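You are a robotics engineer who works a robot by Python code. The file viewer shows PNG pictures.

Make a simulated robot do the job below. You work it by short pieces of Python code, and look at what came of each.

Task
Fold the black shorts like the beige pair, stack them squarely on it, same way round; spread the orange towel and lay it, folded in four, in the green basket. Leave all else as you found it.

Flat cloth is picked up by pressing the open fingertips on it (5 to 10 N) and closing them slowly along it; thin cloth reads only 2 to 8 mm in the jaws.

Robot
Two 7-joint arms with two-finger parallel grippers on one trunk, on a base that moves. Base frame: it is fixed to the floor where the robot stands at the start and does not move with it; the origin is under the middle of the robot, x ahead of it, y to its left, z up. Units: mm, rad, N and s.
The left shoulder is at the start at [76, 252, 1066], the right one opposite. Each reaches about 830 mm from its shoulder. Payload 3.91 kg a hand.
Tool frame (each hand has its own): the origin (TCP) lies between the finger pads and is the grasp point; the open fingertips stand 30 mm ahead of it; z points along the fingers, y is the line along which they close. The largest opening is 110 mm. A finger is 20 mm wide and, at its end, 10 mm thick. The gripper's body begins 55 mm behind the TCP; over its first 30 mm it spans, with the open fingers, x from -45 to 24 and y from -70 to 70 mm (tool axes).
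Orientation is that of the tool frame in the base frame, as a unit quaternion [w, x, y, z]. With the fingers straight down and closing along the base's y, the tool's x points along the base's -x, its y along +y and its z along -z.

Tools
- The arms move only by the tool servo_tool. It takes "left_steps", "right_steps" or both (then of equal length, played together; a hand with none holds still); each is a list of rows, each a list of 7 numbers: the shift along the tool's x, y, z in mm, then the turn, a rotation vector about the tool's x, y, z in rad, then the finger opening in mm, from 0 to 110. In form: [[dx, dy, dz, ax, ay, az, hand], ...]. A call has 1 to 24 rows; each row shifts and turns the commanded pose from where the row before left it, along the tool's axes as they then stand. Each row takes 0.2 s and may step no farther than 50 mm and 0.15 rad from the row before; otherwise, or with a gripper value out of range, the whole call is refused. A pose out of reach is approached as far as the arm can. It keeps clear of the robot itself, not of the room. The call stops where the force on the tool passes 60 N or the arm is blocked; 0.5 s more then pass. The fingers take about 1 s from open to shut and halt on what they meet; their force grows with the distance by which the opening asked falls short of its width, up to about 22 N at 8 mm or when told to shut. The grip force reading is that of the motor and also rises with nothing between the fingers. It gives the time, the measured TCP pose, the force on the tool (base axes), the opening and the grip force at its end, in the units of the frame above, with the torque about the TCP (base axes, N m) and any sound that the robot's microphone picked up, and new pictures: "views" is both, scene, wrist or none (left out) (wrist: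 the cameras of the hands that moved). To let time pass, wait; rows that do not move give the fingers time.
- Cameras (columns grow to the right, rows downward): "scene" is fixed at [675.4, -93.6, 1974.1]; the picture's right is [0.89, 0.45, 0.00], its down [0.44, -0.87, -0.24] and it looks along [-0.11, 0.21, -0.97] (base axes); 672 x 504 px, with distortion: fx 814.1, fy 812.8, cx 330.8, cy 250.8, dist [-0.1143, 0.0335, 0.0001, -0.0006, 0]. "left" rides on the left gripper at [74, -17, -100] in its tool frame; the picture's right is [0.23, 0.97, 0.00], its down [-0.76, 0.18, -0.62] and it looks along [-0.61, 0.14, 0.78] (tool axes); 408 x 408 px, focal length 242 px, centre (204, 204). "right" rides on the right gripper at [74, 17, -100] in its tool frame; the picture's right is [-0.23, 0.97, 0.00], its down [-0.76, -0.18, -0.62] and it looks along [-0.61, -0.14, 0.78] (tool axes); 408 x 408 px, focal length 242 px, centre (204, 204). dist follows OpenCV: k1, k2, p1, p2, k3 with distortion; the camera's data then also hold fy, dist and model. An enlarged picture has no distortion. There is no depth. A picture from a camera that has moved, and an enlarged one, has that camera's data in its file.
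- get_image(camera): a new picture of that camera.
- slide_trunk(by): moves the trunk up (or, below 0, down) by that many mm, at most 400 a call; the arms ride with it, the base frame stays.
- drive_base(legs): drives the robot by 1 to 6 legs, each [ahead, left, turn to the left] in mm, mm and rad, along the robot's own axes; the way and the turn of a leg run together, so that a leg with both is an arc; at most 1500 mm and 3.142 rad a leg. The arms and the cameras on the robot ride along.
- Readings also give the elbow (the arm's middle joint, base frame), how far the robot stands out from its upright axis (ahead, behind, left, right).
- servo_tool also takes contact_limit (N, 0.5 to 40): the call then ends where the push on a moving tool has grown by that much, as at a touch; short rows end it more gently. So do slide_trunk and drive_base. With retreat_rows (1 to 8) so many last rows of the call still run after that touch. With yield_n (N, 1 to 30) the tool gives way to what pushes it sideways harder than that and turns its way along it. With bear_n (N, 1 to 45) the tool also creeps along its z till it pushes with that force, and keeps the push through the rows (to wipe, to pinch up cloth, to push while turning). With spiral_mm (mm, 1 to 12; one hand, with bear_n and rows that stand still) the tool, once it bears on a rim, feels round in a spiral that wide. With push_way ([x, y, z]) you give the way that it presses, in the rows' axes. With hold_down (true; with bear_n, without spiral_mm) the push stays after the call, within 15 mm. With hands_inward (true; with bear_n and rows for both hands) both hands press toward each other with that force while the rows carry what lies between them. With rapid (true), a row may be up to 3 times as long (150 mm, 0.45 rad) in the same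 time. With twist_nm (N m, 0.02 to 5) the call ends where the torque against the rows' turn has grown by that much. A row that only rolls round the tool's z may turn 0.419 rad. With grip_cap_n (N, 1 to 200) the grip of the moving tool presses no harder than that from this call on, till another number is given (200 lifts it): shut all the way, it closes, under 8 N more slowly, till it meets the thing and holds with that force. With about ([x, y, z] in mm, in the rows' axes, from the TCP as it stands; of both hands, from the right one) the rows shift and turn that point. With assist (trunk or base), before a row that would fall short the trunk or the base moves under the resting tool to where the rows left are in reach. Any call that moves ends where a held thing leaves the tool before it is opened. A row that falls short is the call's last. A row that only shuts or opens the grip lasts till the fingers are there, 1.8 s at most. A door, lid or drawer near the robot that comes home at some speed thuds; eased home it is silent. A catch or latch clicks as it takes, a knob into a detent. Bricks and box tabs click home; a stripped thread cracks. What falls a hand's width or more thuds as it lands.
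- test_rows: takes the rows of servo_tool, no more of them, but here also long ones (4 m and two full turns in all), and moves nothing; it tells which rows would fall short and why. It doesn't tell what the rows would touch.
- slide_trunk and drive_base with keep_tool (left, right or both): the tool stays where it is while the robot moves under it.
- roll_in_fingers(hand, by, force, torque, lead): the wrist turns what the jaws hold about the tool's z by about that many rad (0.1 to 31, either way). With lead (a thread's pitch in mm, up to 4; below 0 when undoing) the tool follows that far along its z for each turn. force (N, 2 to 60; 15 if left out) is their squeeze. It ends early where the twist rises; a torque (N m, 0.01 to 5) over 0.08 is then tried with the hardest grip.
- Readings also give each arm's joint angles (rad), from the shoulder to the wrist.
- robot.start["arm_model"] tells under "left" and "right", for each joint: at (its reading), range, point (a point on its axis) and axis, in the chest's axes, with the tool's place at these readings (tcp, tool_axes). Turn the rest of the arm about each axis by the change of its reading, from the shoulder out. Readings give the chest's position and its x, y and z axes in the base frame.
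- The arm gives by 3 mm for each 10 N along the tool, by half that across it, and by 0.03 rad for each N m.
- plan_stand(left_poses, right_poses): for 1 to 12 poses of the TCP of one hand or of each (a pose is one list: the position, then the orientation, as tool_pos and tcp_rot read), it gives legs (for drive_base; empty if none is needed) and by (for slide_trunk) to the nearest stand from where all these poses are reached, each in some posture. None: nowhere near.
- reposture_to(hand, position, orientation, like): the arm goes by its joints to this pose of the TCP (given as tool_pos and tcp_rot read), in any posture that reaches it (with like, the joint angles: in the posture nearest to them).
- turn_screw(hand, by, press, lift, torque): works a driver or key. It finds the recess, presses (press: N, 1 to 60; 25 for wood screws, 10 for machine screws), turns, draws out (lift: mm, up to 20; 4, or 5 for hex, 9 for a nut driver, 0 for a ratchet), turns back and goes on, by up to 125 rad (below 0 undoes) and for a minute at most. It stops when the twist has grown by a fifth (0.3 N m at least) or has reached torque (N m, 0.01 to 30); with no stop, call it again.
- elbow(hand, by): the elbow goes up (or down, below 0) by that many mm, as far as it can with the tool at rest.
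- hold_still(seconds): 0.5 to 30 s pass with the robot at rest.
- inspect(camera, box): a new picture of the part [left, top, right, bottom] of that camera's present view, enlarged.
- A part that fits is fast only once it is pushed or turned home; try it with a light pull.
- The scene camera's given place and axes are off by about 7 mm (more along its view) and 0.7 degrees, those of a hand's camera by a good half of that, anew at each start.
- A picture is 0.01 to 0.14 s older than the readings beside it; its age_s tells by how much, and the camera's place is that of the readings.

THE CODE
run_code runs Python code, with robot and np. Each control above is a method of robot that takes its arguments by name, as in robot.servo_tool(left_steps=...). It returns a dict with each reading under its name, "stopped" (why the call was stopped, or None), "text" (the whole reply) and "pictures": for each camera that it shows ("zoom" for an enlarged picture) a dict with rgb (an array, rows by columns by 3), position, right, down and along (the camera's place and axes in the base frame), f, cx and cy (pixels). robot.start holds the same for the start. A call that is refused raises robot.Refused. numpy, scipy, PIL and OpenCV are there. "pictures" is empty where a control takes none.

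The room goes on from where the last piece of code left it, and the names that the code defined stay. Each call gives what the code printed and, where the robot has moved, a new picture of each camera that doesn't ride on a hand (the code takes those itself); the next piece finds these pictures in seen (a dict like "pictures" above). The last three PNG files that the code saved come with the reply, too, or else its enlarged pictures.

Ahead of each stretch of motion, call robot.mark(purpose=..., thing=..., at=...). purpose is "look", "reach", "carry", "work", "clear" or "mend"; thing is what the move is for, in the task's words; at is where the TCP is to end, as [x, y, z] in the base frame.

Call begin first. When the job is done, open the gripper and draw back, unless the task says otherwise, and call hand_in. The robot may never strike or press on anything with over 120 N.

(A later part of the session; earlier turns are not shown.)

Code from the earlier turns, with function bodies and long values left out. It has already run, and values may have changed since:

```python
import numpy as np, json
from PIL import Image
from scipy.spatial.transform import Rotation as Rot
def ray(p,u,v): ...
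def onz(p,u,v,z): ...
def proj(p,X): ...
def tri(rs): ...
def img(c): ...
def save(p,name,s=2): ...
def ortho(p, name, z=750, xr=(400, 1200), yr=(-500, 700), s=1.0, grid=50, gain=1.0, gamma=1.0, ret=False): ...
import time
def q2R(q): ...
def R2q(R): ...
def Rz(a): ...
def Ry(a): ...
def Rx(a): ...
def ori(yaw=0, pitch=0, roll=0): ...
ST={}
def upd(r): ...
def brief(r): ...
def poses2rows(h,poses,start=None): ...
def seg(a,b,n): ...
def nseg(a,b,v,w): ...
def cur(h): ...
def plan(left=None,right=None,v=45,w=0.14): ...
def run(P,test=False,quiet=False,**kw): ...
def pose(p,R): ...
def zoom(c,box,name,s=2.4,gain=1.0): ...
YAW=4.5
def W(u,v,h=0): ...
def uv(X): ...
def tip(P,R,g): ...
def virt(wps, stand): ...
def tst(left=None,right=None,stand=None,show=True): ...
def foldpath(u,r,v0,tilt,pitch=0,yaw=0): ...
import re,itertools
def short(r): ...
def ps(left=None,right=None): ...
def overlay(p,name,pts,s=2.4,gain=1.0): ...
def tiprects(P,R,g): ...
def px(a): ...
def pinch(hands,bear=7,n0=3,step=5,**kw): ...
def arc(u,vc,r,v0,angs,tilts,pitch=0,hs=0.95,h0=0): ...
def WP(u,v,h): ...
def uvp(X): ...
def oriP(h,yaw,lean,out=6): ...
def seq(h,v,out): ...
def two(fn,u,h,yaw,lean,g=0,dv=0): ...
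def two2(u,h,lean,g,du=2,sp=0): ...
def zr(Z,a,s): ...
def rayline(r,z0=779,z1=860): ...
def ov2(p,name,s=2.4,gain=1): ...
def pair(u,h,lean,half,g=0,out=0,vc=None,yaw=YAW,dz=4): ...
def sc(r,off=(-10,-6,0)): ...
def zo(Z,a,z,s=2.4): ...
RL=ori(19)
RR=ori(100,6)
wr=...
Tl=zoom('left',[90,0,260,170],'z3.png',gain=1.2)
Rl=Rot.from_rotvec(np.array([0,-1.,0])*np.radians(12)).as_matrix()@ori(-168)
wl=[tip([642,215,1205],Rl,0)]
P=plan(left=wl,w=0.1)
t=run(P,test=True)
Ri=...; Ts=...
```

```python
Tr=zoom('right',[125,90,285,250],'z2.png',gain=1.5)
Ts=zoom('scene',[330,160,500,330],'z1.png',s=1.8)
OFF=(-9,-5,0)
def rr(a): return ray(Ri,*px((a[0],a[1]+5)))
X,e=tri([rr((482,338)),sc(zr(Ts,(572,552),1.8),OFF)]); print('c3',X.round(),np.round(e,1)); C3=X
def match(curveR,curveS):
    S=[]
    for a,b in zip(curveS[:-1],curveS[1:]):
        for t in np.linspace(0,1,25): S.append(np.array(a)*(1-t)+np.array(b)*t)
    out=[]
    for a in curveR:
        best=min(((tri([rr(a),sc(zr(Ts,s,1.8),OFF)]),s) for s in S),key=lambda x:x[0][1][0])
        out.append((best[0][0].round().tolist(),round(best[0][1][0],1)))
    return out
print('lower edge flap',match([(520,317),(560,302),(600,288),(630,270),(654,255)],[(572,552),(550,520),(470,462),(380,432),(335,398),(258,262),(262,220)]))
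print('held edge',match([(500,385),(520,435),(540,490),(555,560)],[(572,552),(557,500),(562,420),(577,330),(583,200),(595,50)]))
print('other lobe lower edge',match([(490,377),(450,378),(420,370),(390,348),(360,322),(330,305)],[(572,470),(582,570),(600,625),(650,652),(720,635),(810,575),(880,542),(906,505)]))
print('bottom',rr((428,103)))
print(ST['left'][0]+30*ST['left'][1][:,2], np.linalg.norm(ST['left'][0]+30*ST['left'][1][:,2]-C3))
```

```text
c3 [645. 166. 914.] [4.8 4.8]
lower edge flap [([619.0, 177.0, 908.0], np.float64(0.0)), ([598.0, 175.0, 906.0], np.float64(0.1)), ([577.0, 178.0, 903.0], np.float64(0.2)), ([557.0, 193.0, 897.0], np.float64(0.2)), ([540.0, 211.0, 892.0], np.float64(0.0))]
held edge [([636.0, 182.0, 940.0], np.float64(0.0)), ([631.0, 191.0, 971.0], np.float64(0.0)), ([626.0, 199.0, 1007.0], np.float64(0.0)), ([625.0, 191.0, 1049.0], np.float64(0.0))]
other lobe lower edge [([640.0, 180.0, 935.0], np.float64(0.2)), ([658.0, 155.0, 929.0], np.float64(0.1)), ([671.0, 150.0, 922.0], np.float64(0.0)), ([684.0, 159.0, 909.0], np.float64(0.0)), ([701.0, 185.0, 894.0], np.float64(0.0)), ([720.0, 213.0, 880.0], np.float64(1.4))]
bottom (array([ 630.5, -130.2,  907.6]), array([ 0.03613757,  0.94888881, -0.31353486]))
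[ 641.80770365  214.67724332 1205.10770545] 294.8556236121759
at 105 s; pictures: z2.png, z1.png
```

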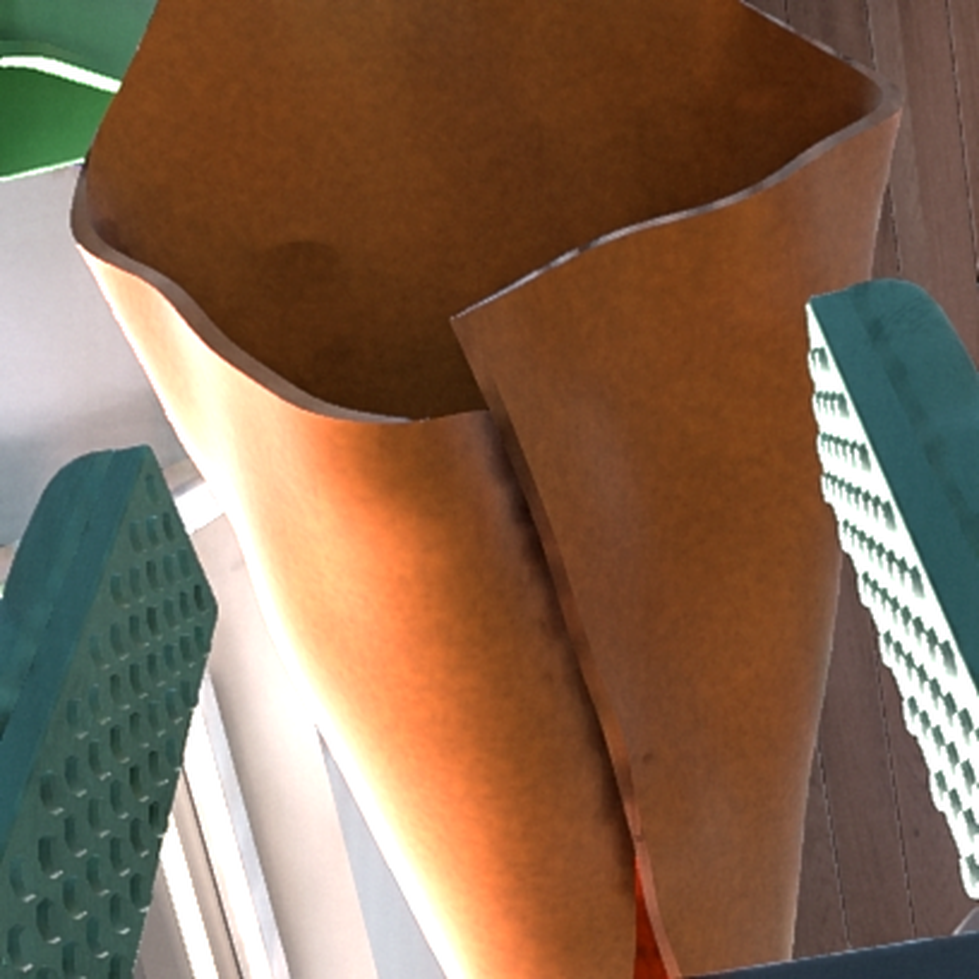

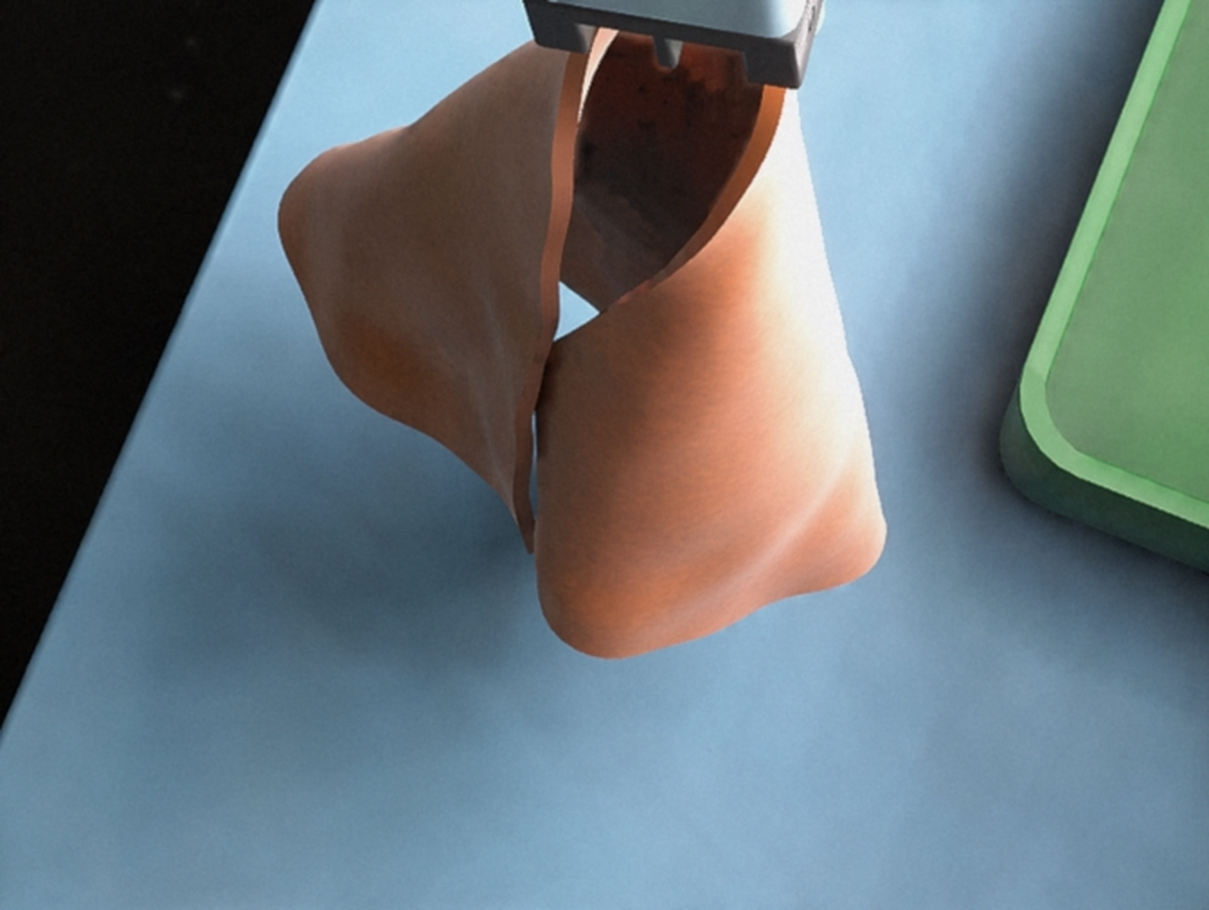

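```python
def leanR(R,deg,az=0):
    ax=Rz(az)@np.array([0,-1.,0]); return Rot.from_rotvec(ax*np.radians(deg)).as_matrix()@R
for yaw in(-168,-195):
  for lean,az in[(25,-20),(40,-20),(35,-45)]:
    Rl=leanR(ori(yaw),lean,az)
    print(yaw,lean,az,short(tst(left=[tip([630,215,1305],Rl,0)],show=False)))
for yaw in(80,95,110):
  for pitch in(120,130):
    for roll in(0,30,-30,90,-90):
        Rr=ori(yaw,pitch)@Rz(roll)
        print(yaw,pitch,roll,short(tst(right=[tip([635,60,950],ori(yaw,95)@Rz(roll/2),40),tip(np.array([625,175,1020])-70*Rr[:,2],Rr,40),tip([625,175,1020],Rr,40)],show=False)), Rr[:,1].round(2))
```

```text
-168 25 -20 (0, '')
-168 40 -20 (0, '')
-168 35 -45 (0, '')
-195 25 -20 (0, '')
-195 40 -20 (0, '')
-195 35 -45 (0, '')
80 120 0 (0, '') [-0.98  0.17  0.  ]
80 120 30 (0, '') [-0.9  -0.1   0.43]
80 120 -30 (0, '') [-0.81  0.4  -0.43]
80 120 90 (0, '') [-0.09 -0.49  0.87]
80 120 -90 (0, '') [ 0.09  0.49 -0.87]
80 130 0 (0, '') [-0.98  0.17  0.  ]
80 130 30 (0, '') [-0.91 -0.17  0.38]
80 130 -30 (0, '') [-0.8   0.47 -0.38]
80 130 90 (0, '') [-0.11 -0.63  0.77]
80 130 -90 (0, '') [ 0.11  0.63 -0.77]
95 120 0 (0, '') [-1.   -0.09  0.  ]
95 120 30 (0, '') [-0.84 -0.32  0.43]
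95 120 -30 (0, '') [-0.88  0.17 -0.43]
95 120 90 (0, '') [ 0.04 -0.5   0.87]
95 120 -90 (0, '') [-0.04  0.5  -0.87]
95 130 0 (0, '') [-1.   -0.09  0.  ]
95 130 30 (0, '') [-0.83 -0.4   0.38]
95 130 -30 (0, '') [-0.89  0.24 -0.38]
95 130 90 (0, '') [ 0.06 -0.64  0.77]
95 130 -90 (0, '') [-0.06  0.64 -0.77]
110 120 0 (0, '') [-0.94 -0.34  0.  ]
110 120 30 (0, '') [-0.73 -0.53  0.43]
110 120 -30 (0, '') [-0.9  -0.06 -0.43]
110 120 90 (0, '') [ 0.17 -0.47  0.87]
110 120 -90 (0, '') [-0.17  0.47 -0.87]
110 130 0 (0, '') [-0.94 -0.34  0.  ]
110 130 30 (0, '') [-0.7  -0.6   0.38]
110 130 -30 (0, '') [-0.92  0.01 -0.38]
110 130 90 (0, '') [ 0.22 -0.6   0.77]
110 130 -90 (0, '') [-0.22  0.6  -0.77]
at 105 s; pictures: scene
```

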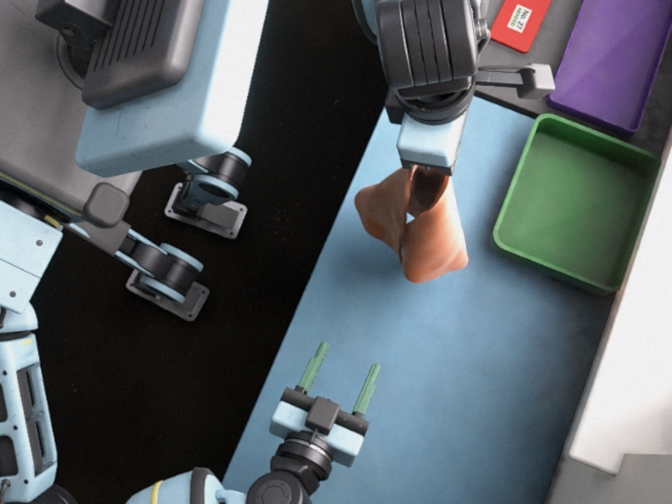

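```python
def smooth(h,t,n):
    a=cur(h); rv=Rot.from_matrix(a[1].T@t[1]).as_rotvec(); out=[]
    for k in range(1,n+1):
        s=0.5-0.5*np.cos(np.pi*k/n)
        out.append((a[0]+(t[0]-a[0])*s,a[1]@Rot.from_rotvec(rv*s).as_matrix(),a[2]+(t[2]-a[2])*s))
    return out
Rl=leanR(ori(-186),22,-15); Rr=ori(95,122)@Rz(42)
tl=tip([640,215,1312],Rl,0); tr=tip(np.array([622,172,1024])-85*Rr[:,2],Rr,44)
P={'left':smooth('left',tl,14),'right':smooth('right',tr,14)}
t=run(P,test=True)
if 'every row' in t['text']:
    robot.mark(purpose='reach',thing='orange towel',at=[float(x) for x in tr[0].round()])
    r=run(P)
    r=upd(robot.hold_still(seconds=5))
    Ts=zoom('scene',[330,140,500,310],'z1.png',s=1.8)
    Ri=img('right'); overlay(Ri,'r1.png',[],gain=1.3)
```

```text
14 rows: every row is in reach
t 108.8 stopped stopped in row 14 (right hand): the arm was blocked (forearm on something outside); the commanded pose is now the measured one
  left [628.4, 216.3, 1338.1] z [ 0.36 -0.09 -0.93] y [-0.11 -0.99  0.05] F [0.7, 0.6, -0.4] w 2.0 gf 22.0 elb [414.1, 401.2, 1300.1] q [2.875, 0.007, -1.216, 0.764, 1.682, -1.997, -2.423]
  right [628.1, 66.7, 981.0] z [-0.08  0.85  0.52] y [-0.73 -0.41  0.56] F [-1.1, 0.7, -0.9] w 44.0 gf 0.0 elb [372.1, -216.9, 802.1] q [0.99, 0.45, -0.367, 1.686, 2.597, -1.077, -0.738]
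   left joints allow a turn about the tool's z of: [0.524, -3.316] | right joints allow a turn about the tool's z of: [3.84, -2.618] | the right forearm leant on something, up to 66 N | trunk travel left (down, up): [-330.0, 185.0] | robot x, y, heading: [113.4, 151.3, 0.067] | stands out: [570.0, 310.0, 320.0, 460.0] | chest position: [175.5, 157.4, 1077.2] | hardest press of base, trunk or arm so far: 63 N | stops so far: 1 | stopped in row 14 (right hand): the arm was blocked (forearm on something outside); the commanded pose is now the measured one
at 114 s; hardest press of base, trunk or arm so far: 63 N; pictures: scene, z1.png, r1.png
```

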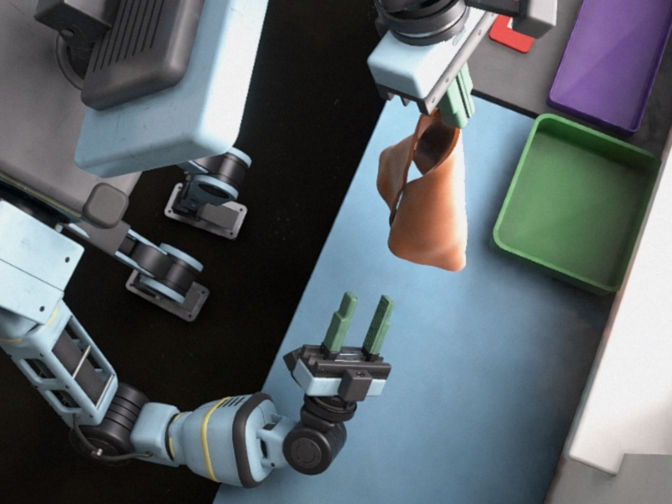

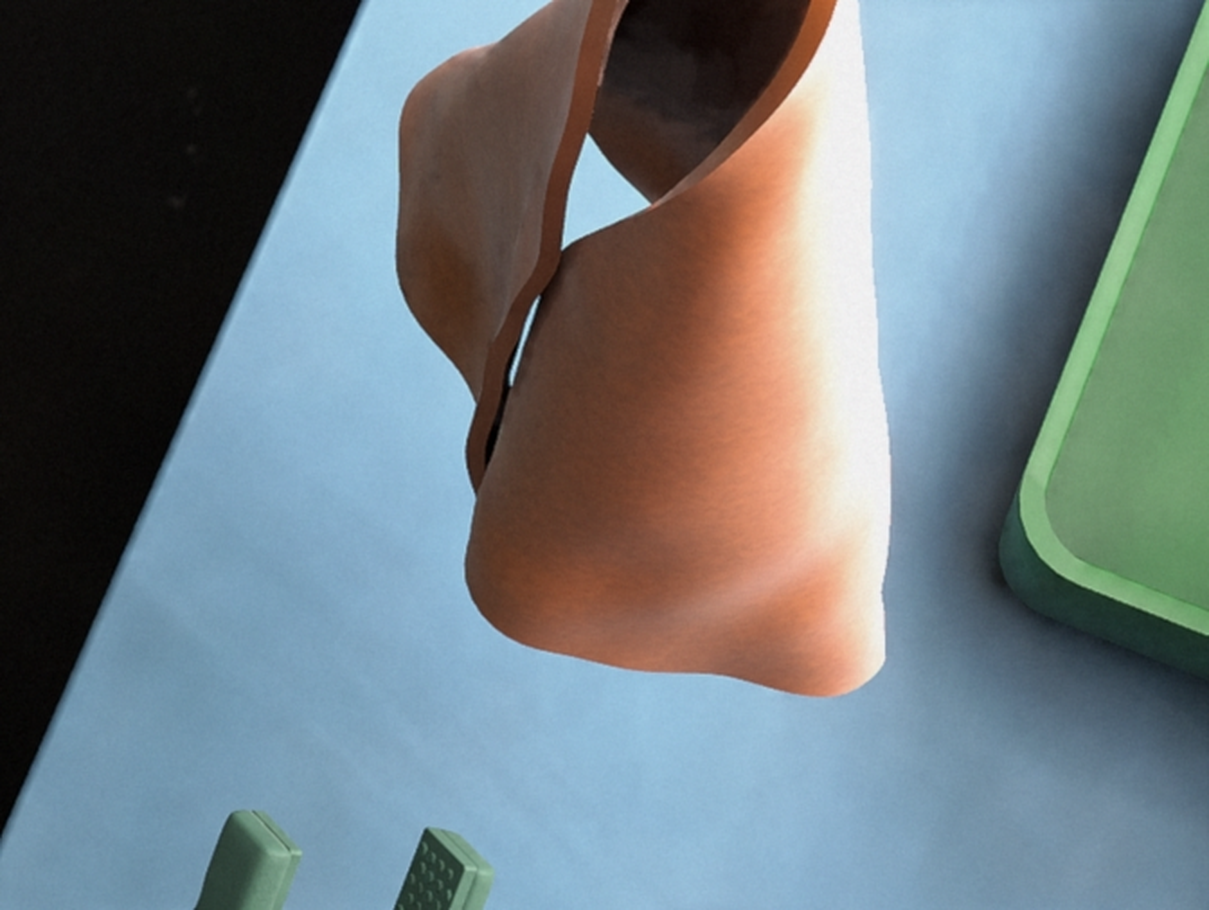

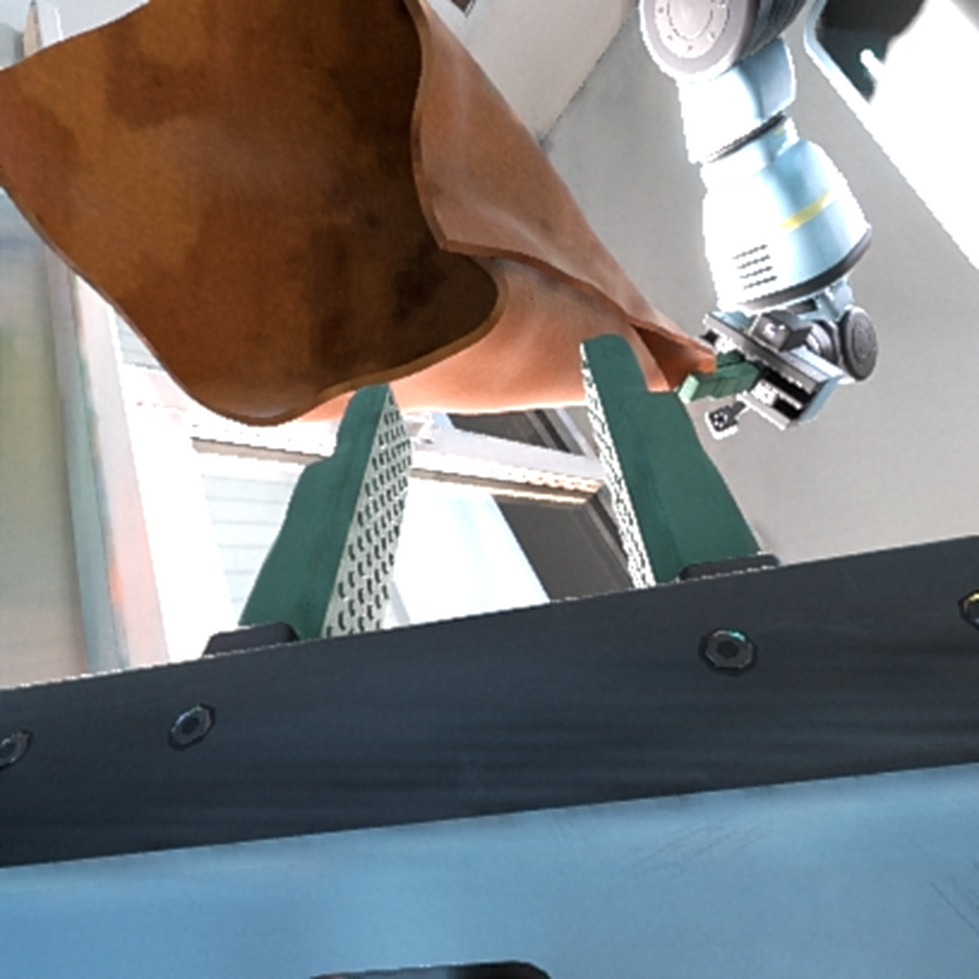

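```python
print(r['text'])
robot.mark(purpose='mend',thing='right forearm clear of the table',at=[float(x) for x in ST['right'][0].round()])
r=upd(robot.elbow(hand='right',by=90)); brief(r)
t=robot.test_rows(right_steps=[[0,0,40,0,0,0,44],[0,0,30,0,0,0,44]]); print({k:v for k,v in t.items() if k!='pictures'})
```

```text
clock: 113.9
left_tool_pos: [629.1, 216.1, 1337.4]
left_tcp_rot: [0.037, 0.98, -0.051, 0.187]
left_force: [0.5, 0.9, -0.5]
left_mean force: [0.51, 0.93, -0.57]
left_torque: [-0.12, 0.05, -0.02]
left_grip_width: 2.0
left_grip_force: 21.9
left_joint angles: [2.873, 0.009, -1.216, 0.766, 1.682, -1.997, -2.423]
left_elbow: [414.1, 401.2, 1300.1]
right_tool_pos: [628.4, 66.6, 980.6]
right_tcp_rot: [0.327, -0.227, 0.436, 0.807]
right_force: [-1.1, 0.6, -0.8]
right_mean force: [-1.04, 0.64, -0.83]
right_torque: [0.12, 0.08, -0.11]
right_grip_width: 44.0
right_grip_force: 0.0
right_joint angles: [0.99, 0.449, -0.367, 1.684, 2.597, -1.077, -0.738]
right_elbow: [372.1, -216.9, 802.1]
trunk travel left (down, up): [-330.0, 185.0]
robot x, y, heading: [113.3, 151.3, 0.067]
stands out: [570.0, 310.0, 320.0, 460.0]
chest position: [175.7, 157.3, 1077.3]
chest axes: [[0.8461, 0.0594, -0.5297], [-0.07, 0.9975, 0.0], [0.5284, 0.0371, 0.8482]]
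hardest press of base, trunk or arm so far: 63 N
stops so far: 1
t 115.4 stopped None
  left [629.0, 216.1, 1337.6] z [ 0.36 -0.09 -0.93] y [-0.11 -0.99  0.05] F [0.4, 0.9, -0.7] w 2.0 gf 22.1 elb [414.1, 401.2, 1300.1] q [2.875, 0.007, -1.216, 0.764, 1.682, -1.997, -2.423]
  right [628.0, 66.7, 981.2] z [-0.08  0.85  0.52] y [-0.72 -0.41  0.56] F [-0.8, 0.7, -0.7] w 44.0 gf 0.1 elb [381.9, -251.1, 827.8] q [1.061, 0.581, -0.543, 1.688, 2.806, -1.009, -0.897]
   right hand out of reach, approached as far as the arm can: row 1 | trunk travel left (down, up): [-330.0, 185.0] | robot x, y, heading: [113.3, 151.3, 0.067] | stands out: [570.0, 310.0, 320.0, 500.0] | chest position: [175.7, 157.4, 1077.3] | hardest press of base, trunk or arm so far: 63 N | stops so far: 1
{'stopped': None, 'text': 'every row is in reach', 'every row is in reach': ''}
at 115 s; hardest press of base, trunk or arm so far: 63 N; pictures: scene
```

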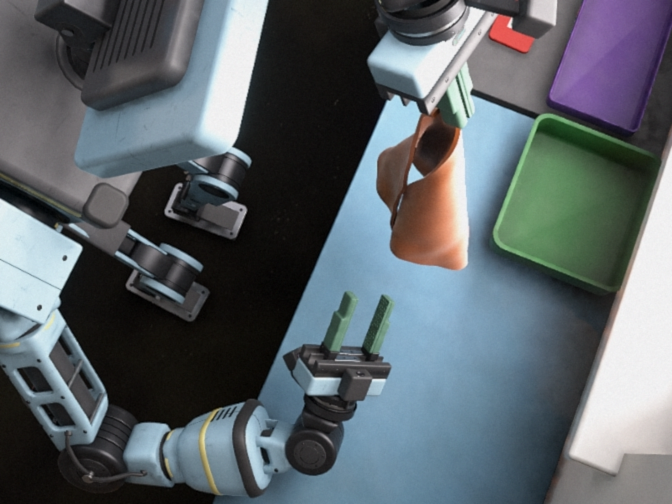

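```python
from scipy.optimize import least_squares
AM=robot.start['arm_model']
def chest():
    r=ST['r']; return np.array(r['chest position']),np.array(r['chest axes']).T
def fk(h,q,ch=None):
    m=AM[h]; pts=[np.array(p,float) for p in m['point']]+[np.array(m['tcp'],float)]; ax=[np.array(a,float)/np.linalg.norm(a) for a in m['axis']]; R=np.array(m['tool_axes']).T
    for i in range(7):
        Q=Rot.from_rotvec(ax[i]*(q[i]-m['at'][i])).as_matrix()
        for j in range(i+1,8): pts[j]=pts[i]+Q@(pts[j]-pts[i])
        for j in range(i+1,7): ax[j]=Q@ax[j]
        R=Q@R
    c,A=ch or chest()
    return [c+A@p for p in pts],A@R
q=ST['r']['right_joint angles']; p,R=fk('right',q); print(np.round(p),ST['right'][0],R[:,2].round(2),ST['r']['right_elbow'])
def ik(h,pos,R,q0,fix=None,ch=None):
    rng=np.array(AM[h]['range'])
    def f(q):
        p,Rr=fk(h,q,ch); e=list(p[7]-pos)+list(200*Rot.from_matrix(Rr.T@R).as_rotvec())
        e+= [100*(q[fix[0]]-fix[1])] if fix else list(2*(q-q0))
        return e
    s=least_squares(f,np.clip(q0,rng[:,0]+1e-3,rng[:,1]-1e-3),bounds=(rng[:,0],rng[:,1])); return s.x,s.cost
def fore(h,q):
    p,_=fk(h,q); e,w=p[3],p[5]; return (e+0.68*(w-e)).round(),e.round(),w.round()
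for name,tp in[('contact',tr),('now',cur('right')),('grasp',tip([615,175,1028],tr[1],44))]:
    for q5 in(2.4,2.6,2.8):
        qq,c=ik('right',tp[0],tp[1],np.array(q),fix=(4,q5)); print(name,q5,round(c,1),fore('right',qq))
Ts=zoom('scene',[330,140,500,310],'z1.png',s=1.8); Ri=img('right'); Tr=zoom('right',[140,40,280,180],'z2.png',gain=1.6); overlay(Ri,'r1.png',[],gain=1.3)
```

```text
[[ 205.  -23. 1067.]
 [ 210.  -93. 1067.]
 [ 254. -145.  994.]
 [ 382. -251.  828.]
 [ 477. -210.  831.]
 [ 643.  -95.  883.]
 [ 639.  -48.  911.]
 [ 628.   67.  981.]] [628.   66.7 981.2] [-0.08  0.85  0.51] [381.9, -251.1, 827.8]
contact 2.4 0.0 (array([ 553., -112.,  835.]), array([ 359., -167.,  777.]), array([644., -86., 862.]))
contact 2.6 0.0 (array([ 556., -125.,  841.]), array([ 369., -207.,  796.]), array([644., -86., 862.]))
contact 2.8 0.0 (array([ 560., -135.,  849.]), array([ 380., -239.,  819.]), array([644., -86., 862.]))
now 2.4 0.0 (array([ 554., -121.,  851.]), array([ 363., -176.,  782.]), array([643., -95., 883.]))
now 2.6 0.0 (array([ 556., -135.,  857.]), array([ 372., -218.,  802.]), array([643., -95., 883.]))
now 2.8 0.0 (array([ 560., -145.,  865.]), array([ 382., -250.,  827.]), array([643., -95., 883.]))
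grasp 2.4 0.0 (array([553., -58., 873.]), array([ 387., -157.,  791.]), array([631., -11., 911.]))
grasp 2.6 0.0 (array([557., -68., 879.]), array([ 401., -189.,  810.]), array([631., -11., 911.]))
grasp 2.8 0.0 (array([561., -76., 886.]), array([ 413., -214.,  831.]), array([631., -11., 911.]))
at 116 s; hardest press of base, trunk or arm so far: 63 N; pictures: z1.png, z2.png, r1.png
```

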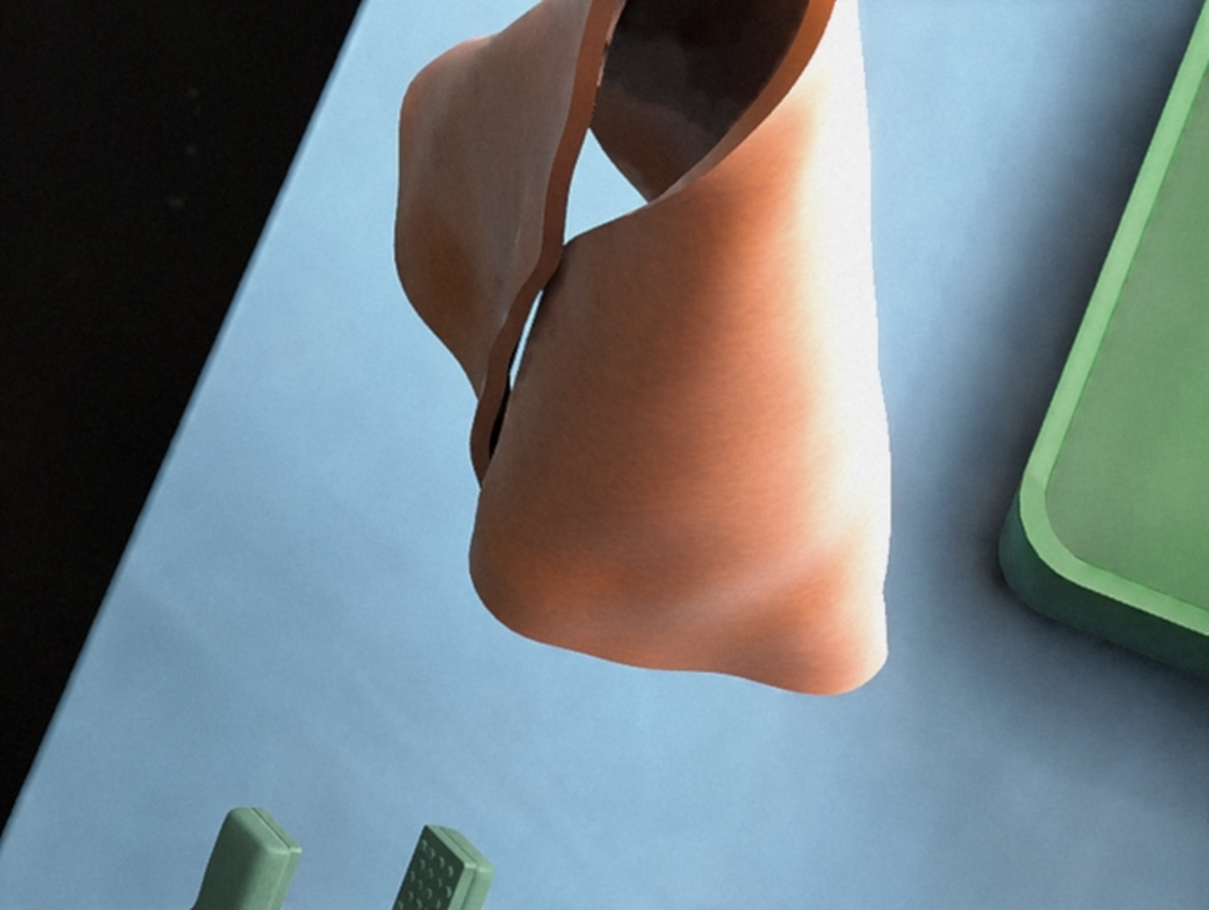

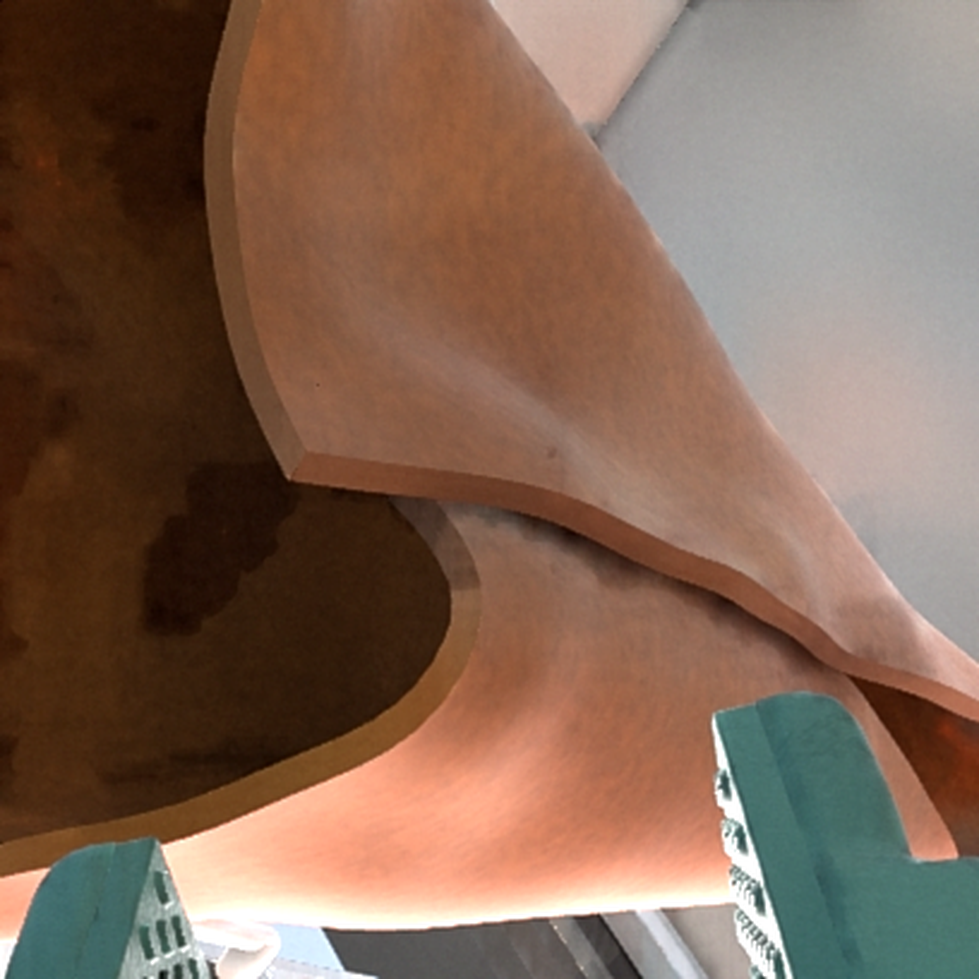

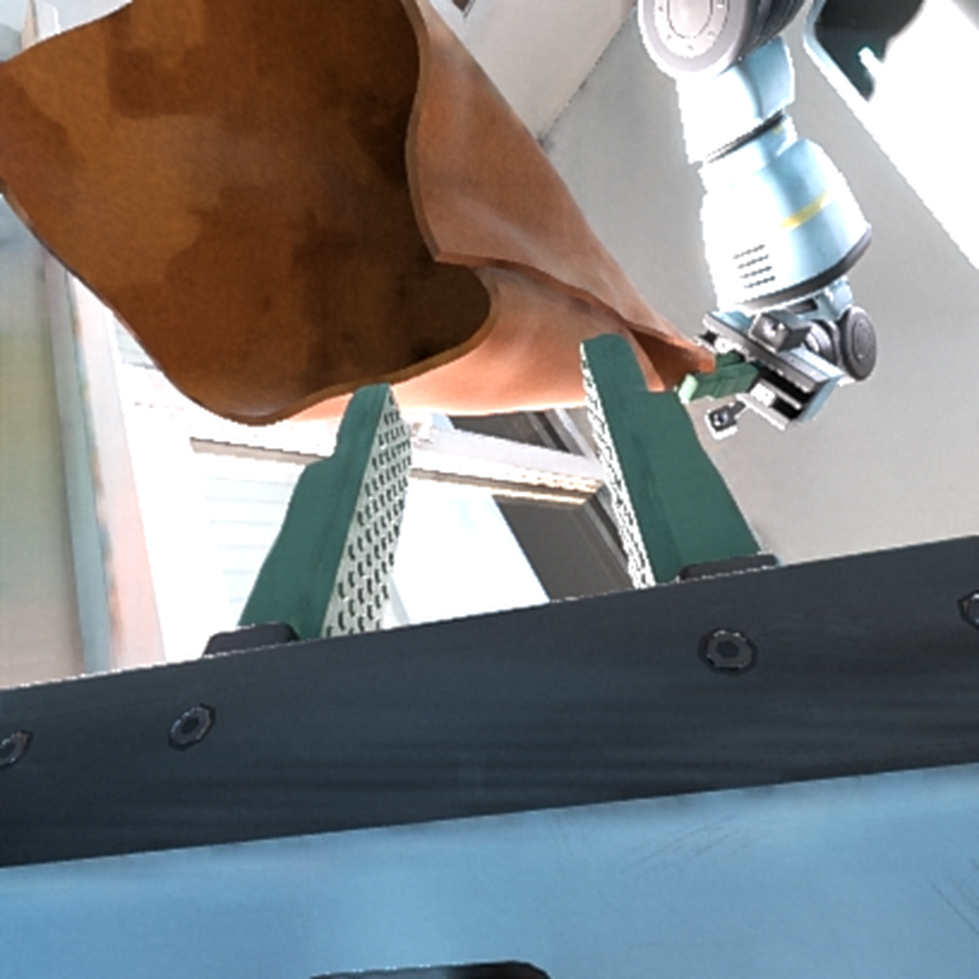

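```python
OFF=(-4,-5,0)
def rr(a): return zr(Tr,(a[0],a[1]+14),2.4)
G=ST['left'][0]+30*ST['left'][1][:,2]
o,d=rr((297,467)); ts=np.linspace(100,300,401); Xs=o+ts[:,None]*d; i=np.argmin(abs(np.linalg.norm(Xs-G,axis=1)-295)); print('by length',Xs[i].round(),ts[i])
for t_ in(190,205,220,235): X=o+t_*d; print(t_,X.round(),((proj(Ts,X-np.array(OFF))+0.5)*1.8).round(),np.linalg.norm(X-G).round())
print('lower edge flap',match([(262,400),(230,300),(220,160),(230,70),(247,0)],[(490,510),(478,400),(450,350),(402,290),(395,240),(402,100)]))
print('held edge',match([(400,478),(550,505),(720,577),(840,660)],[(492,505),(478,450),(490,380),(515,310),(550,255),(575,130),(600,10)]))
print('lobe',match([(420,510),(465,590),(440,690),(360,750),(200,810),(0,860)],[(520,400),(482,490),(470,560),(490,615),(540,645),(640,668),(730,676),(820,694),(886,660)]))
print('lobe far',match([(100,835)],[(540,645),(640,668),(730,676),(820,694),(886,660)]))
for a in [(250,420),(190,390)]:
    print(tri([ray(Ri,*px((a[0],a[1]+5))),sc(zr(Ts,(860,682),1.8),OFF)]))
```

```text
by length [ 621.  170. 1019.] 220.0
190 [ 614.  147. 1001.] [[415. 573.]] 317.0
205 [ 617.  158. 1010.] [[452. 525.]] 306.0
220 [ 621.  170. 1019.] [[489. 478.]] 295.0
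235 [ 624.  182. 1027.] [[528. 429.]] 285.0
lower edge flap [([617.0, 176.0, 1014.0], np.float64(0.1)), ([610.0, 187.0, 1011.0], np.float64(0.2)), ([599.0, 196.0, 1007.0], np.float64(0.0)), ([591.0, 201.0, 1006.0], np.float64(0.1)), ([584.0, 205.0, 1006.0], np.float64(0.1))]
held edge [([616.0, 171.0, 1033.0], np.float64(0.0)), ([613.0, 182.0, 1068.0], np.float64(0.0)), ([614.0, 198.0, 1127.0], np.float64(0.1)), ([615.0, 191.0, 1160.0], np.float64(0.0))]
lobe [([621.0, 177.0, 1045.0], np.float64(0.0)), ([622.0, 158.0, 1042.0], np.float64(0.0)), ([630.0, 143.0, 1033.0], np.float64(0.0)), ([639.0, 139.0, 1024.0], np.float64(0.0)), ([654.0, 143.0, 1011.0], np.float64(0.1)), ([672.0, 152.0, 996.0], np.float64(0.0))]
lobe far [([663.0, 147.0, 1004.0], np.float64(0.1))]
(array([714.51180277, 176.43309455, 986.62395537]), [np.float64(4.270907901144461), np.float64(4.2709079011444855)])
(array([713.55152637, 183.67028088, 965.00405701]), [np.float64(6.608734890553896), np.float64(6.6087348905538805)])
at 116 s; hardest press of base, trunk or arm so far: 63 N; pictures: none, as the robot has not moved
```

```python
def dense(c,step=3):
    c=np.array(c,float); o=[]
    for a,b in zip(c[:-1],c[1:]):
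        n=max(1,int(np.linalg.norm(b-a)/step)); o+=[a+(b-a)*k/n for k in range(n)]
    return np.array(o+[c[-1]])
C3=np.array([620,169,1018.])
low=dense([C3,[617,176,1014],[610,187,1011],[599,196,1007],[584,205,1006]])
upv=dense([C3,[616,171,1033],[613,182,1068],[614,198,1127]])-C3
flap=np.array([p+u_ for p in low for u_ in upv[:22]])
lob=dense([[622,195,1047],[621,177,1045],[622,158,1042],[630,143,1033],[639,139,1024],[654,143,1011],[672,152,996],[700,165,985]])
lobe=np.array([p+(G-p)/np.linalg.norm(G-p)*s for p in lob for s in range(0,70,4)])
def boxd(Q,lo,hi): return np.linalg.norm(np.maximum(0,np.maximum(np.array(lo)-Q,Q-np.array(hi))),axis=1).min()
def clear(P,T,R,g,sweep=False):
    Q=(P-T)@R; d=1e9
    if sweep: return min(boxd(Q,[-10,-g/2-10,-15],[10,g/2+10,0]),boxd(Q,[-12,-g/2-22,-85],[12,g/2+22,-15]))
    for s in(1,-1):
        Qs=Q*[1,s,1]; d=min(d,boxd(Qs,[-10,g/2,-200],[10,g/2+10,0]),boxd(Qs,[-12,g/2,-200],[12,g/2+22,-15]))
    return d
res=[]
for yaw,pitch,roll,g in itertools.product([85,95,105,115],[115,125,135],[0,15,30,45,60],[30,40,50]):
    R=ori(yaw,pitch)@Rz(roll)
    for dep,sx,sy in itertools.product([20,26],[-4,2,8],[-4,0,4]):
        T=C3+R@np.array([sx,sy,dep]); Q=(flap-T)@R
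        inpad=((abs(Q[:,0])<10)&(Q[:,2]<0)&(abs(Q[:,1])<g/2)).sum()*9
        res.append((min(clear(flap,T,R,g),clear(lobe,T,R,g,True)),inpad,yaw,pitch,roll,g,dep,sx,sy,round(clear(flap,T,R,g),1),round(clear(lobe,T,R,g,True),1)))
res=[x for x in res if x[1]>=300]; res.sort(key=lambda x:-x[0])
for x in res[:15]: print(x)
print([x for x in res if x[2]==95 and x[3]==125][:6])
```

```text
(np.float64(15.912676350363542), np.int64(315), 115, 125, 30, 50, 20, 8, 0, np.float64(17.5), np.float64(15.9))
(np.float64(14.9540692268843), np.int64(405), 115, 125, 30, 50, 26, 8, 0, np.float64(17.5), np.float64(15.0))
(np.float64(14.837097575054358), np.int64(324), 105, 125, 30, 50, 20, 8, 0, np.float64(16.9), np.float64(14.8))
(np.float64(14.837097575054283), np.int64(324), 105, 125, 30, 50, 20, 8, 4, np.float64(16.7), np.float64(14.8))
(np.float64(14.538456219702844), np.int64(315), 115, 125, 30, 50, 20, 8, -4, np.float64(14.5), np.float64(15.9))
(np.float64(13.912103284598496), np.int64(405), 115, 125, 30, 50, 26, 8, -4, np.float64(13.9), np.float64(15.0))
(np.float64(13.835039906867436), np.int64(333), 95, 125, 30, 50, 20, 8, 0, np.float64(14.7), np.float64(13.8))
(np.float64(13.835039906867388), np.int64(333), 95, 125, 30, 50, 20, 8, 4, np.float64(18.4), np.float64(13.8))
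(np.float64(13.824635583369552), np.int64(315), 105, 115, 45, 50, 20, 8, 4, np.float64(14.0), np.float64(13.8))
(np.float64(13.785174874977198), np.int64(333), 95, 125, 30, 40, 20, 8, 4, np.float64(13.8), np.float64(13.8))
(np.float64(13.547581599467183), np.int64(450), 105, 115, 45, 50, 26, 8, 4, np.float64(14.0), np.float64(13.5))
(np.float64(13.503306304268753), np.int64(315), 115, 125, 30, 50, 20, 8, 4, np.float64(13.5), np.float64(15.9))
(np.float64(13.503306304268744), np.int64(405), 115, 125, 30, 50, 26, 8, 4, np.float64(13.5), np.float64(15.0))
(np.float64(13.38448585039199), np.int64(351), 95, 115, 45, 50, 20, 8, 4, np.float64(13.4), np.float64(13.8))
(np.float64(13.289082757513254), np.int64(324), 105, 125, 30, 50, 20, 8, -4, np.float64(13.3), np.float64(14.8))
[(np.float64(13.835039906867436), np.int64(333), 95, 125, 30, 50, 20, 8, 0, np.float64(14.7), np.float64(13.8)), (np.float64(13.835039906867388), np.int64(333), 95, 125, 30, 50, 20, 8, 4, np.float64(18.4), np.float64(13.8)), (np.float64(13.785174874977198), np.int64(333), 95, 125, 30, 40, 20, 8, 4, np.float64(13.8), np.float64(13.8)), (np.float64(11.800787133098865), np.int64(369), 95, 125, 45, 50, 20, 8, 4, np.float64(14.8), np.float64(11.8)), (np.float64(11.65360303081663), np.int64(369), 95, 125, 45, 50, 20, 8, 0, np.float64(11.7), np.float64(11.8)), (np.float64(11.650030893823788), np.int64(450), 95, 125, 30, 40, 26, 8, 4, np.float64(11.9), np.float64(11.7))]
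at 116 s; hardest press of base, trunk or arm so far: 63 N; pictures: none, as the robot has not moved
```

```python
Rr=ori(105,123)@Rz(33); T=C3+Rr@np.array([8,1,24]); print(T.round())
pre=tip(T-42*Rr[:,2],Rr,48)
q=np.array(ST['r']['right_joint angles'])
for tp in(pre,tip(T,Rr,48)):
    for q5 in(2.3,2.6): qq,c=ik('right',tp[0],tp[1],q,fix=(4,q5)); print(q5,round(c,1),fore('right',qq))
P=plan(right=[pre],v=15,w=0.06)
t=run(P,test=True)
if 'every row' in t['text']:
    robot.mark(purpose='reach',thing='orange towel',at=[float(x) for x in pre[0].round()])
    r=run(P); print(fore('right',r['right_joint angles']))
    Ts=zoom('scene',[330,140,500,310],'z1.png',s=1.8); Ri=img('right'); overlay(Ri,'r1.png',[C3,low,lob]+tiprects(T,Rr,48),gain=1.3)
```

```text
[ 609.  190. 1026.]
2.3 0.0 (array([576., -49., 851.]), array([ 387., -108.,  783.]), array([666., -22., 883.]))
2.6 0.0 (array([582., -69., 859.]), array([ 405., -169.,  807.]), array([666., -22., 883.]))
2.3 0.0 (array([573., -25., 868.]), array([ 395., -102.,  789.]), array([657.,  12., 906.]))
2.6 0.0 (array([580., -43., 876.]), array([ 417., -159.,  813.]), array([657.,  12., 906.]))
5 rows: every row is in reach
t 117.0 stopped None
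  left [629.1, 216.1, 1337.4] z [ 0.36 -0.09 -0.93] y [-0.11 -0.99  0.05] F [0.5, 0.8, -0.8] w 2.0 gf 21.9 elb [414.1, 401.2, 1300.1] q [2.875, 0.007, -1.216, 0.764, 1.682, -1.997, -2.423]
  right [624.7, 131.6, 986.3] z [-0.21  0.81  0.54] y [-0.73 -0.5   0.46] F [-1.1, 0.5, -0.5] w 46.9 gf 0.1 elb [396.9, -147.1, 795.0] q [1.065, 0.237, -0.387, 1.567, 2.477, -1.194, -0.773]
   right joints allow a turn about the tool's z of: [4.014, -2.443] | trunk travel left (down, up): [-330.0, 185.0] | robot x, y, heading: [113.3, 151.3, 0.067] | stands out: [580.0, 310.0, 320.0, 390.0] | chest position: [175.8, 157.3, 1077.0] | hardest press of base, trunk or arm so far: 63 N | stops so far: 1
(array([580., -62., 854.]), array([ 397., -147.,  795.]), array([666., -23., 882.]))
at 117 s; hardest press of base, trunk or arm so far: 63 N; pictures: scene, z1.png, r1.png
```

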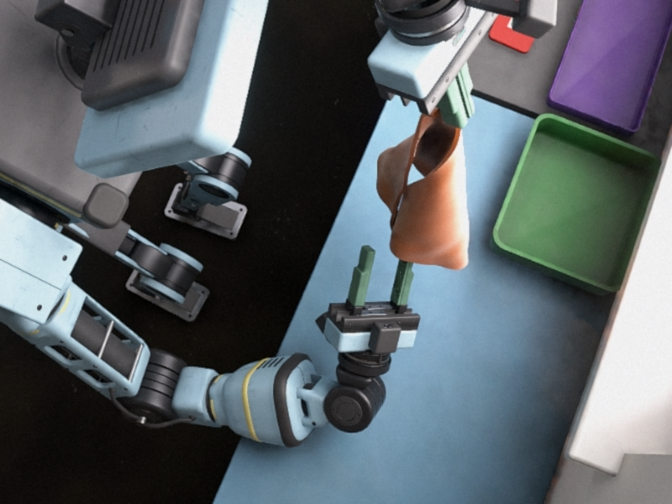

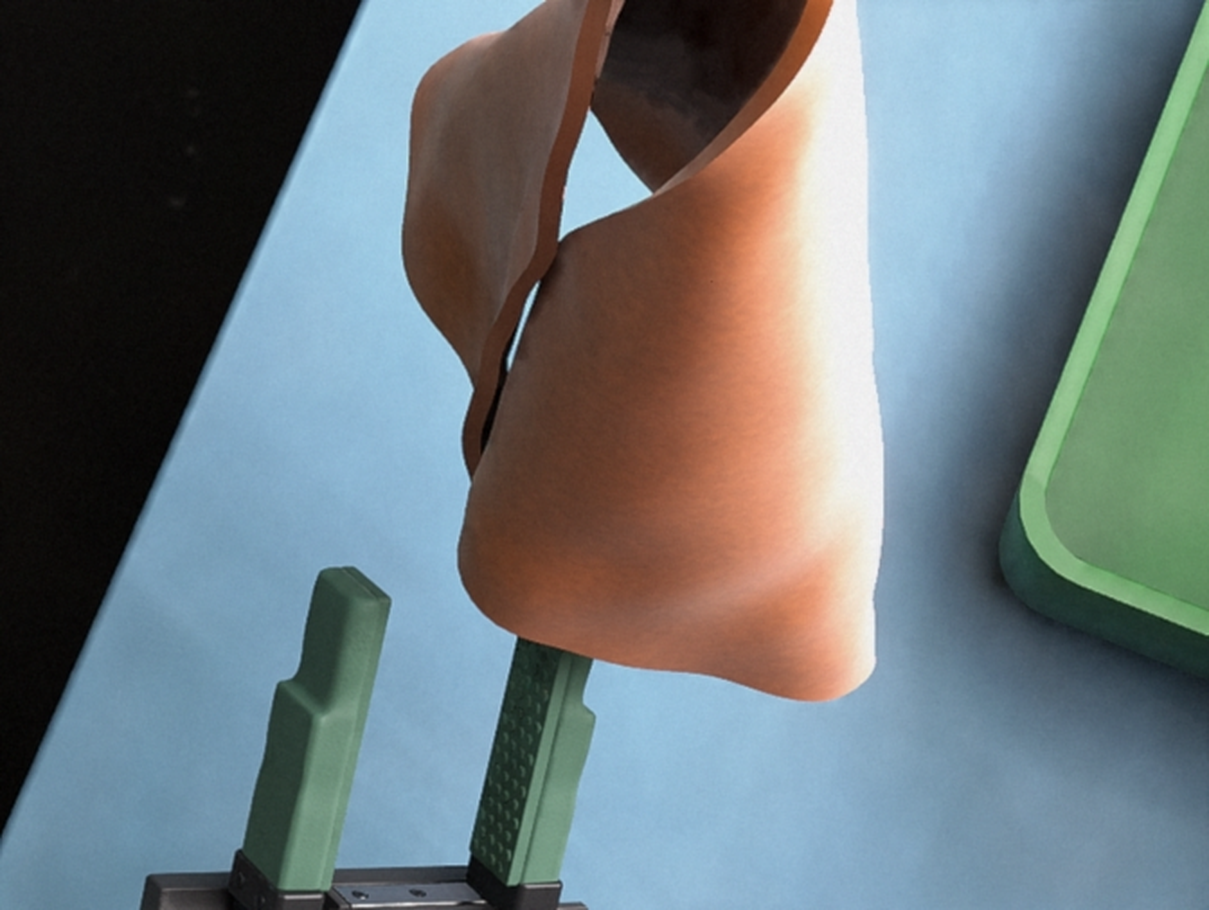

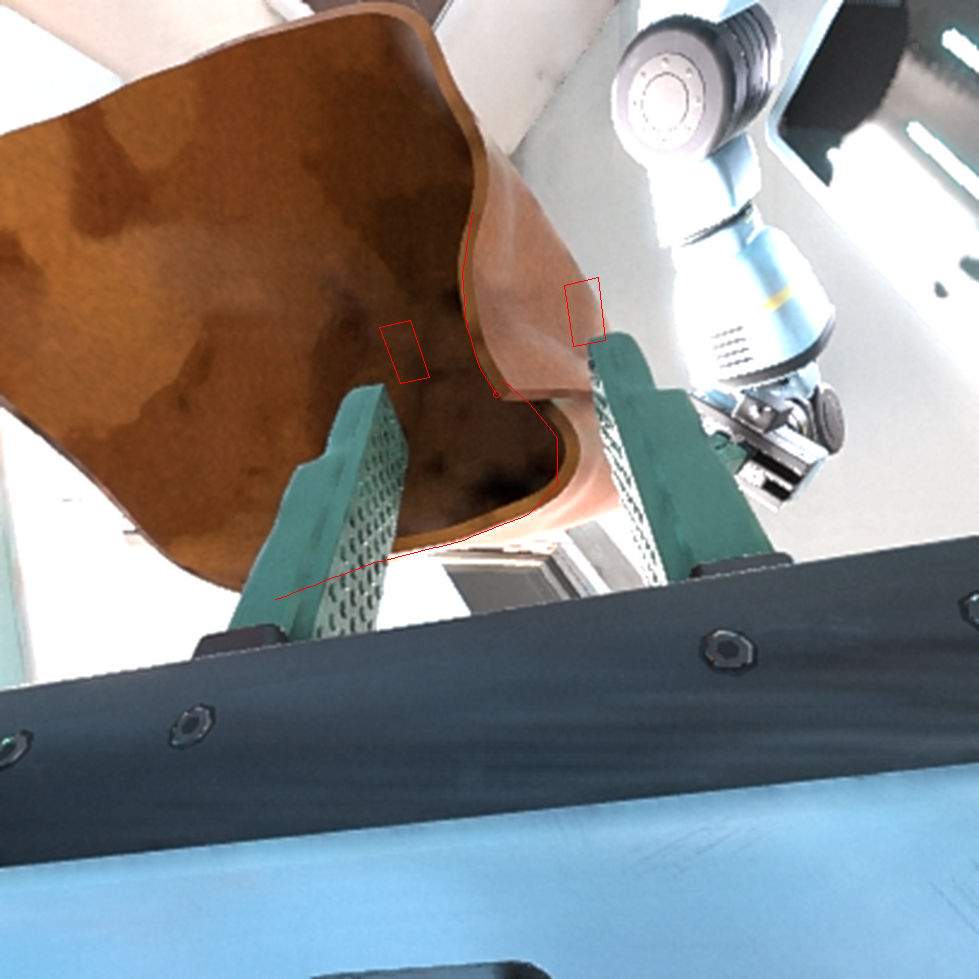

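```python
T2=T+Rr@np.array([-1,1,1])
P=plan(right=[tip(T2,Rr,48)],v=14)
P['right']+=[tip(T2,Rr,g) for g in(36,24,12,0,0)]
robot.mark(purpose='reach',thing='orange towel',at=[float(x) for x in P['right'][-1][0].round()])
r=run(P); print(fore('right',r['right_joint angles']))
Ts=zoom('scene',[330,140,500,310],'z1.png',s=1.8); Ri=img('right'); overlay(Ri,'r1.png',[],gain=1.3)
```

```text
t 125.0 stopped None
  left [629.1, 216.2, 1337.4] z [ 0.36 -0.09 -0.93] y [-0.11 -0.99  0.05] F [0.6, 0.9, -0.7] w 2.0 gf 22.2 elb [414.1, 401.2, 1300.1] q [2.875, 0.007, -1.216, 0.764, 1.682, -1.997, -2.423]
  right [615.1, 166.6, 1011.3] z [-0.22  0.81  0.55] y [-0.74 -0.5   0.45] F [-1.0, 0.6, -0.7] w 4.1 gf 4.9 elb [405.0, -128.1, 797.0] q [1.094, 0.183, -0.426, 1.62, 2.423, -1.101, -0.742]
   right joints allow a turn about the tool's z of: [4.014, -2.443] | trunk travel left (down, up): [-330.0, 185.0] | robot x, y, heading: [113.3, 151.3, 0.067] | stands out: [580.0, 310.0, 320.0, 370.0] | chest position: [175.8, 157.4, 1077.0] | hardest press of base, trunk or arm so far: 63 N | stops so far: 1
(array([576., -32., 872.]), array([ 405., -128.,  797.]), array([656.,  13., 908.]))
at 125 s; hardest press of base, trunk or arm so far: 63 N; pictures: scene, z1.png, r1.png
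```

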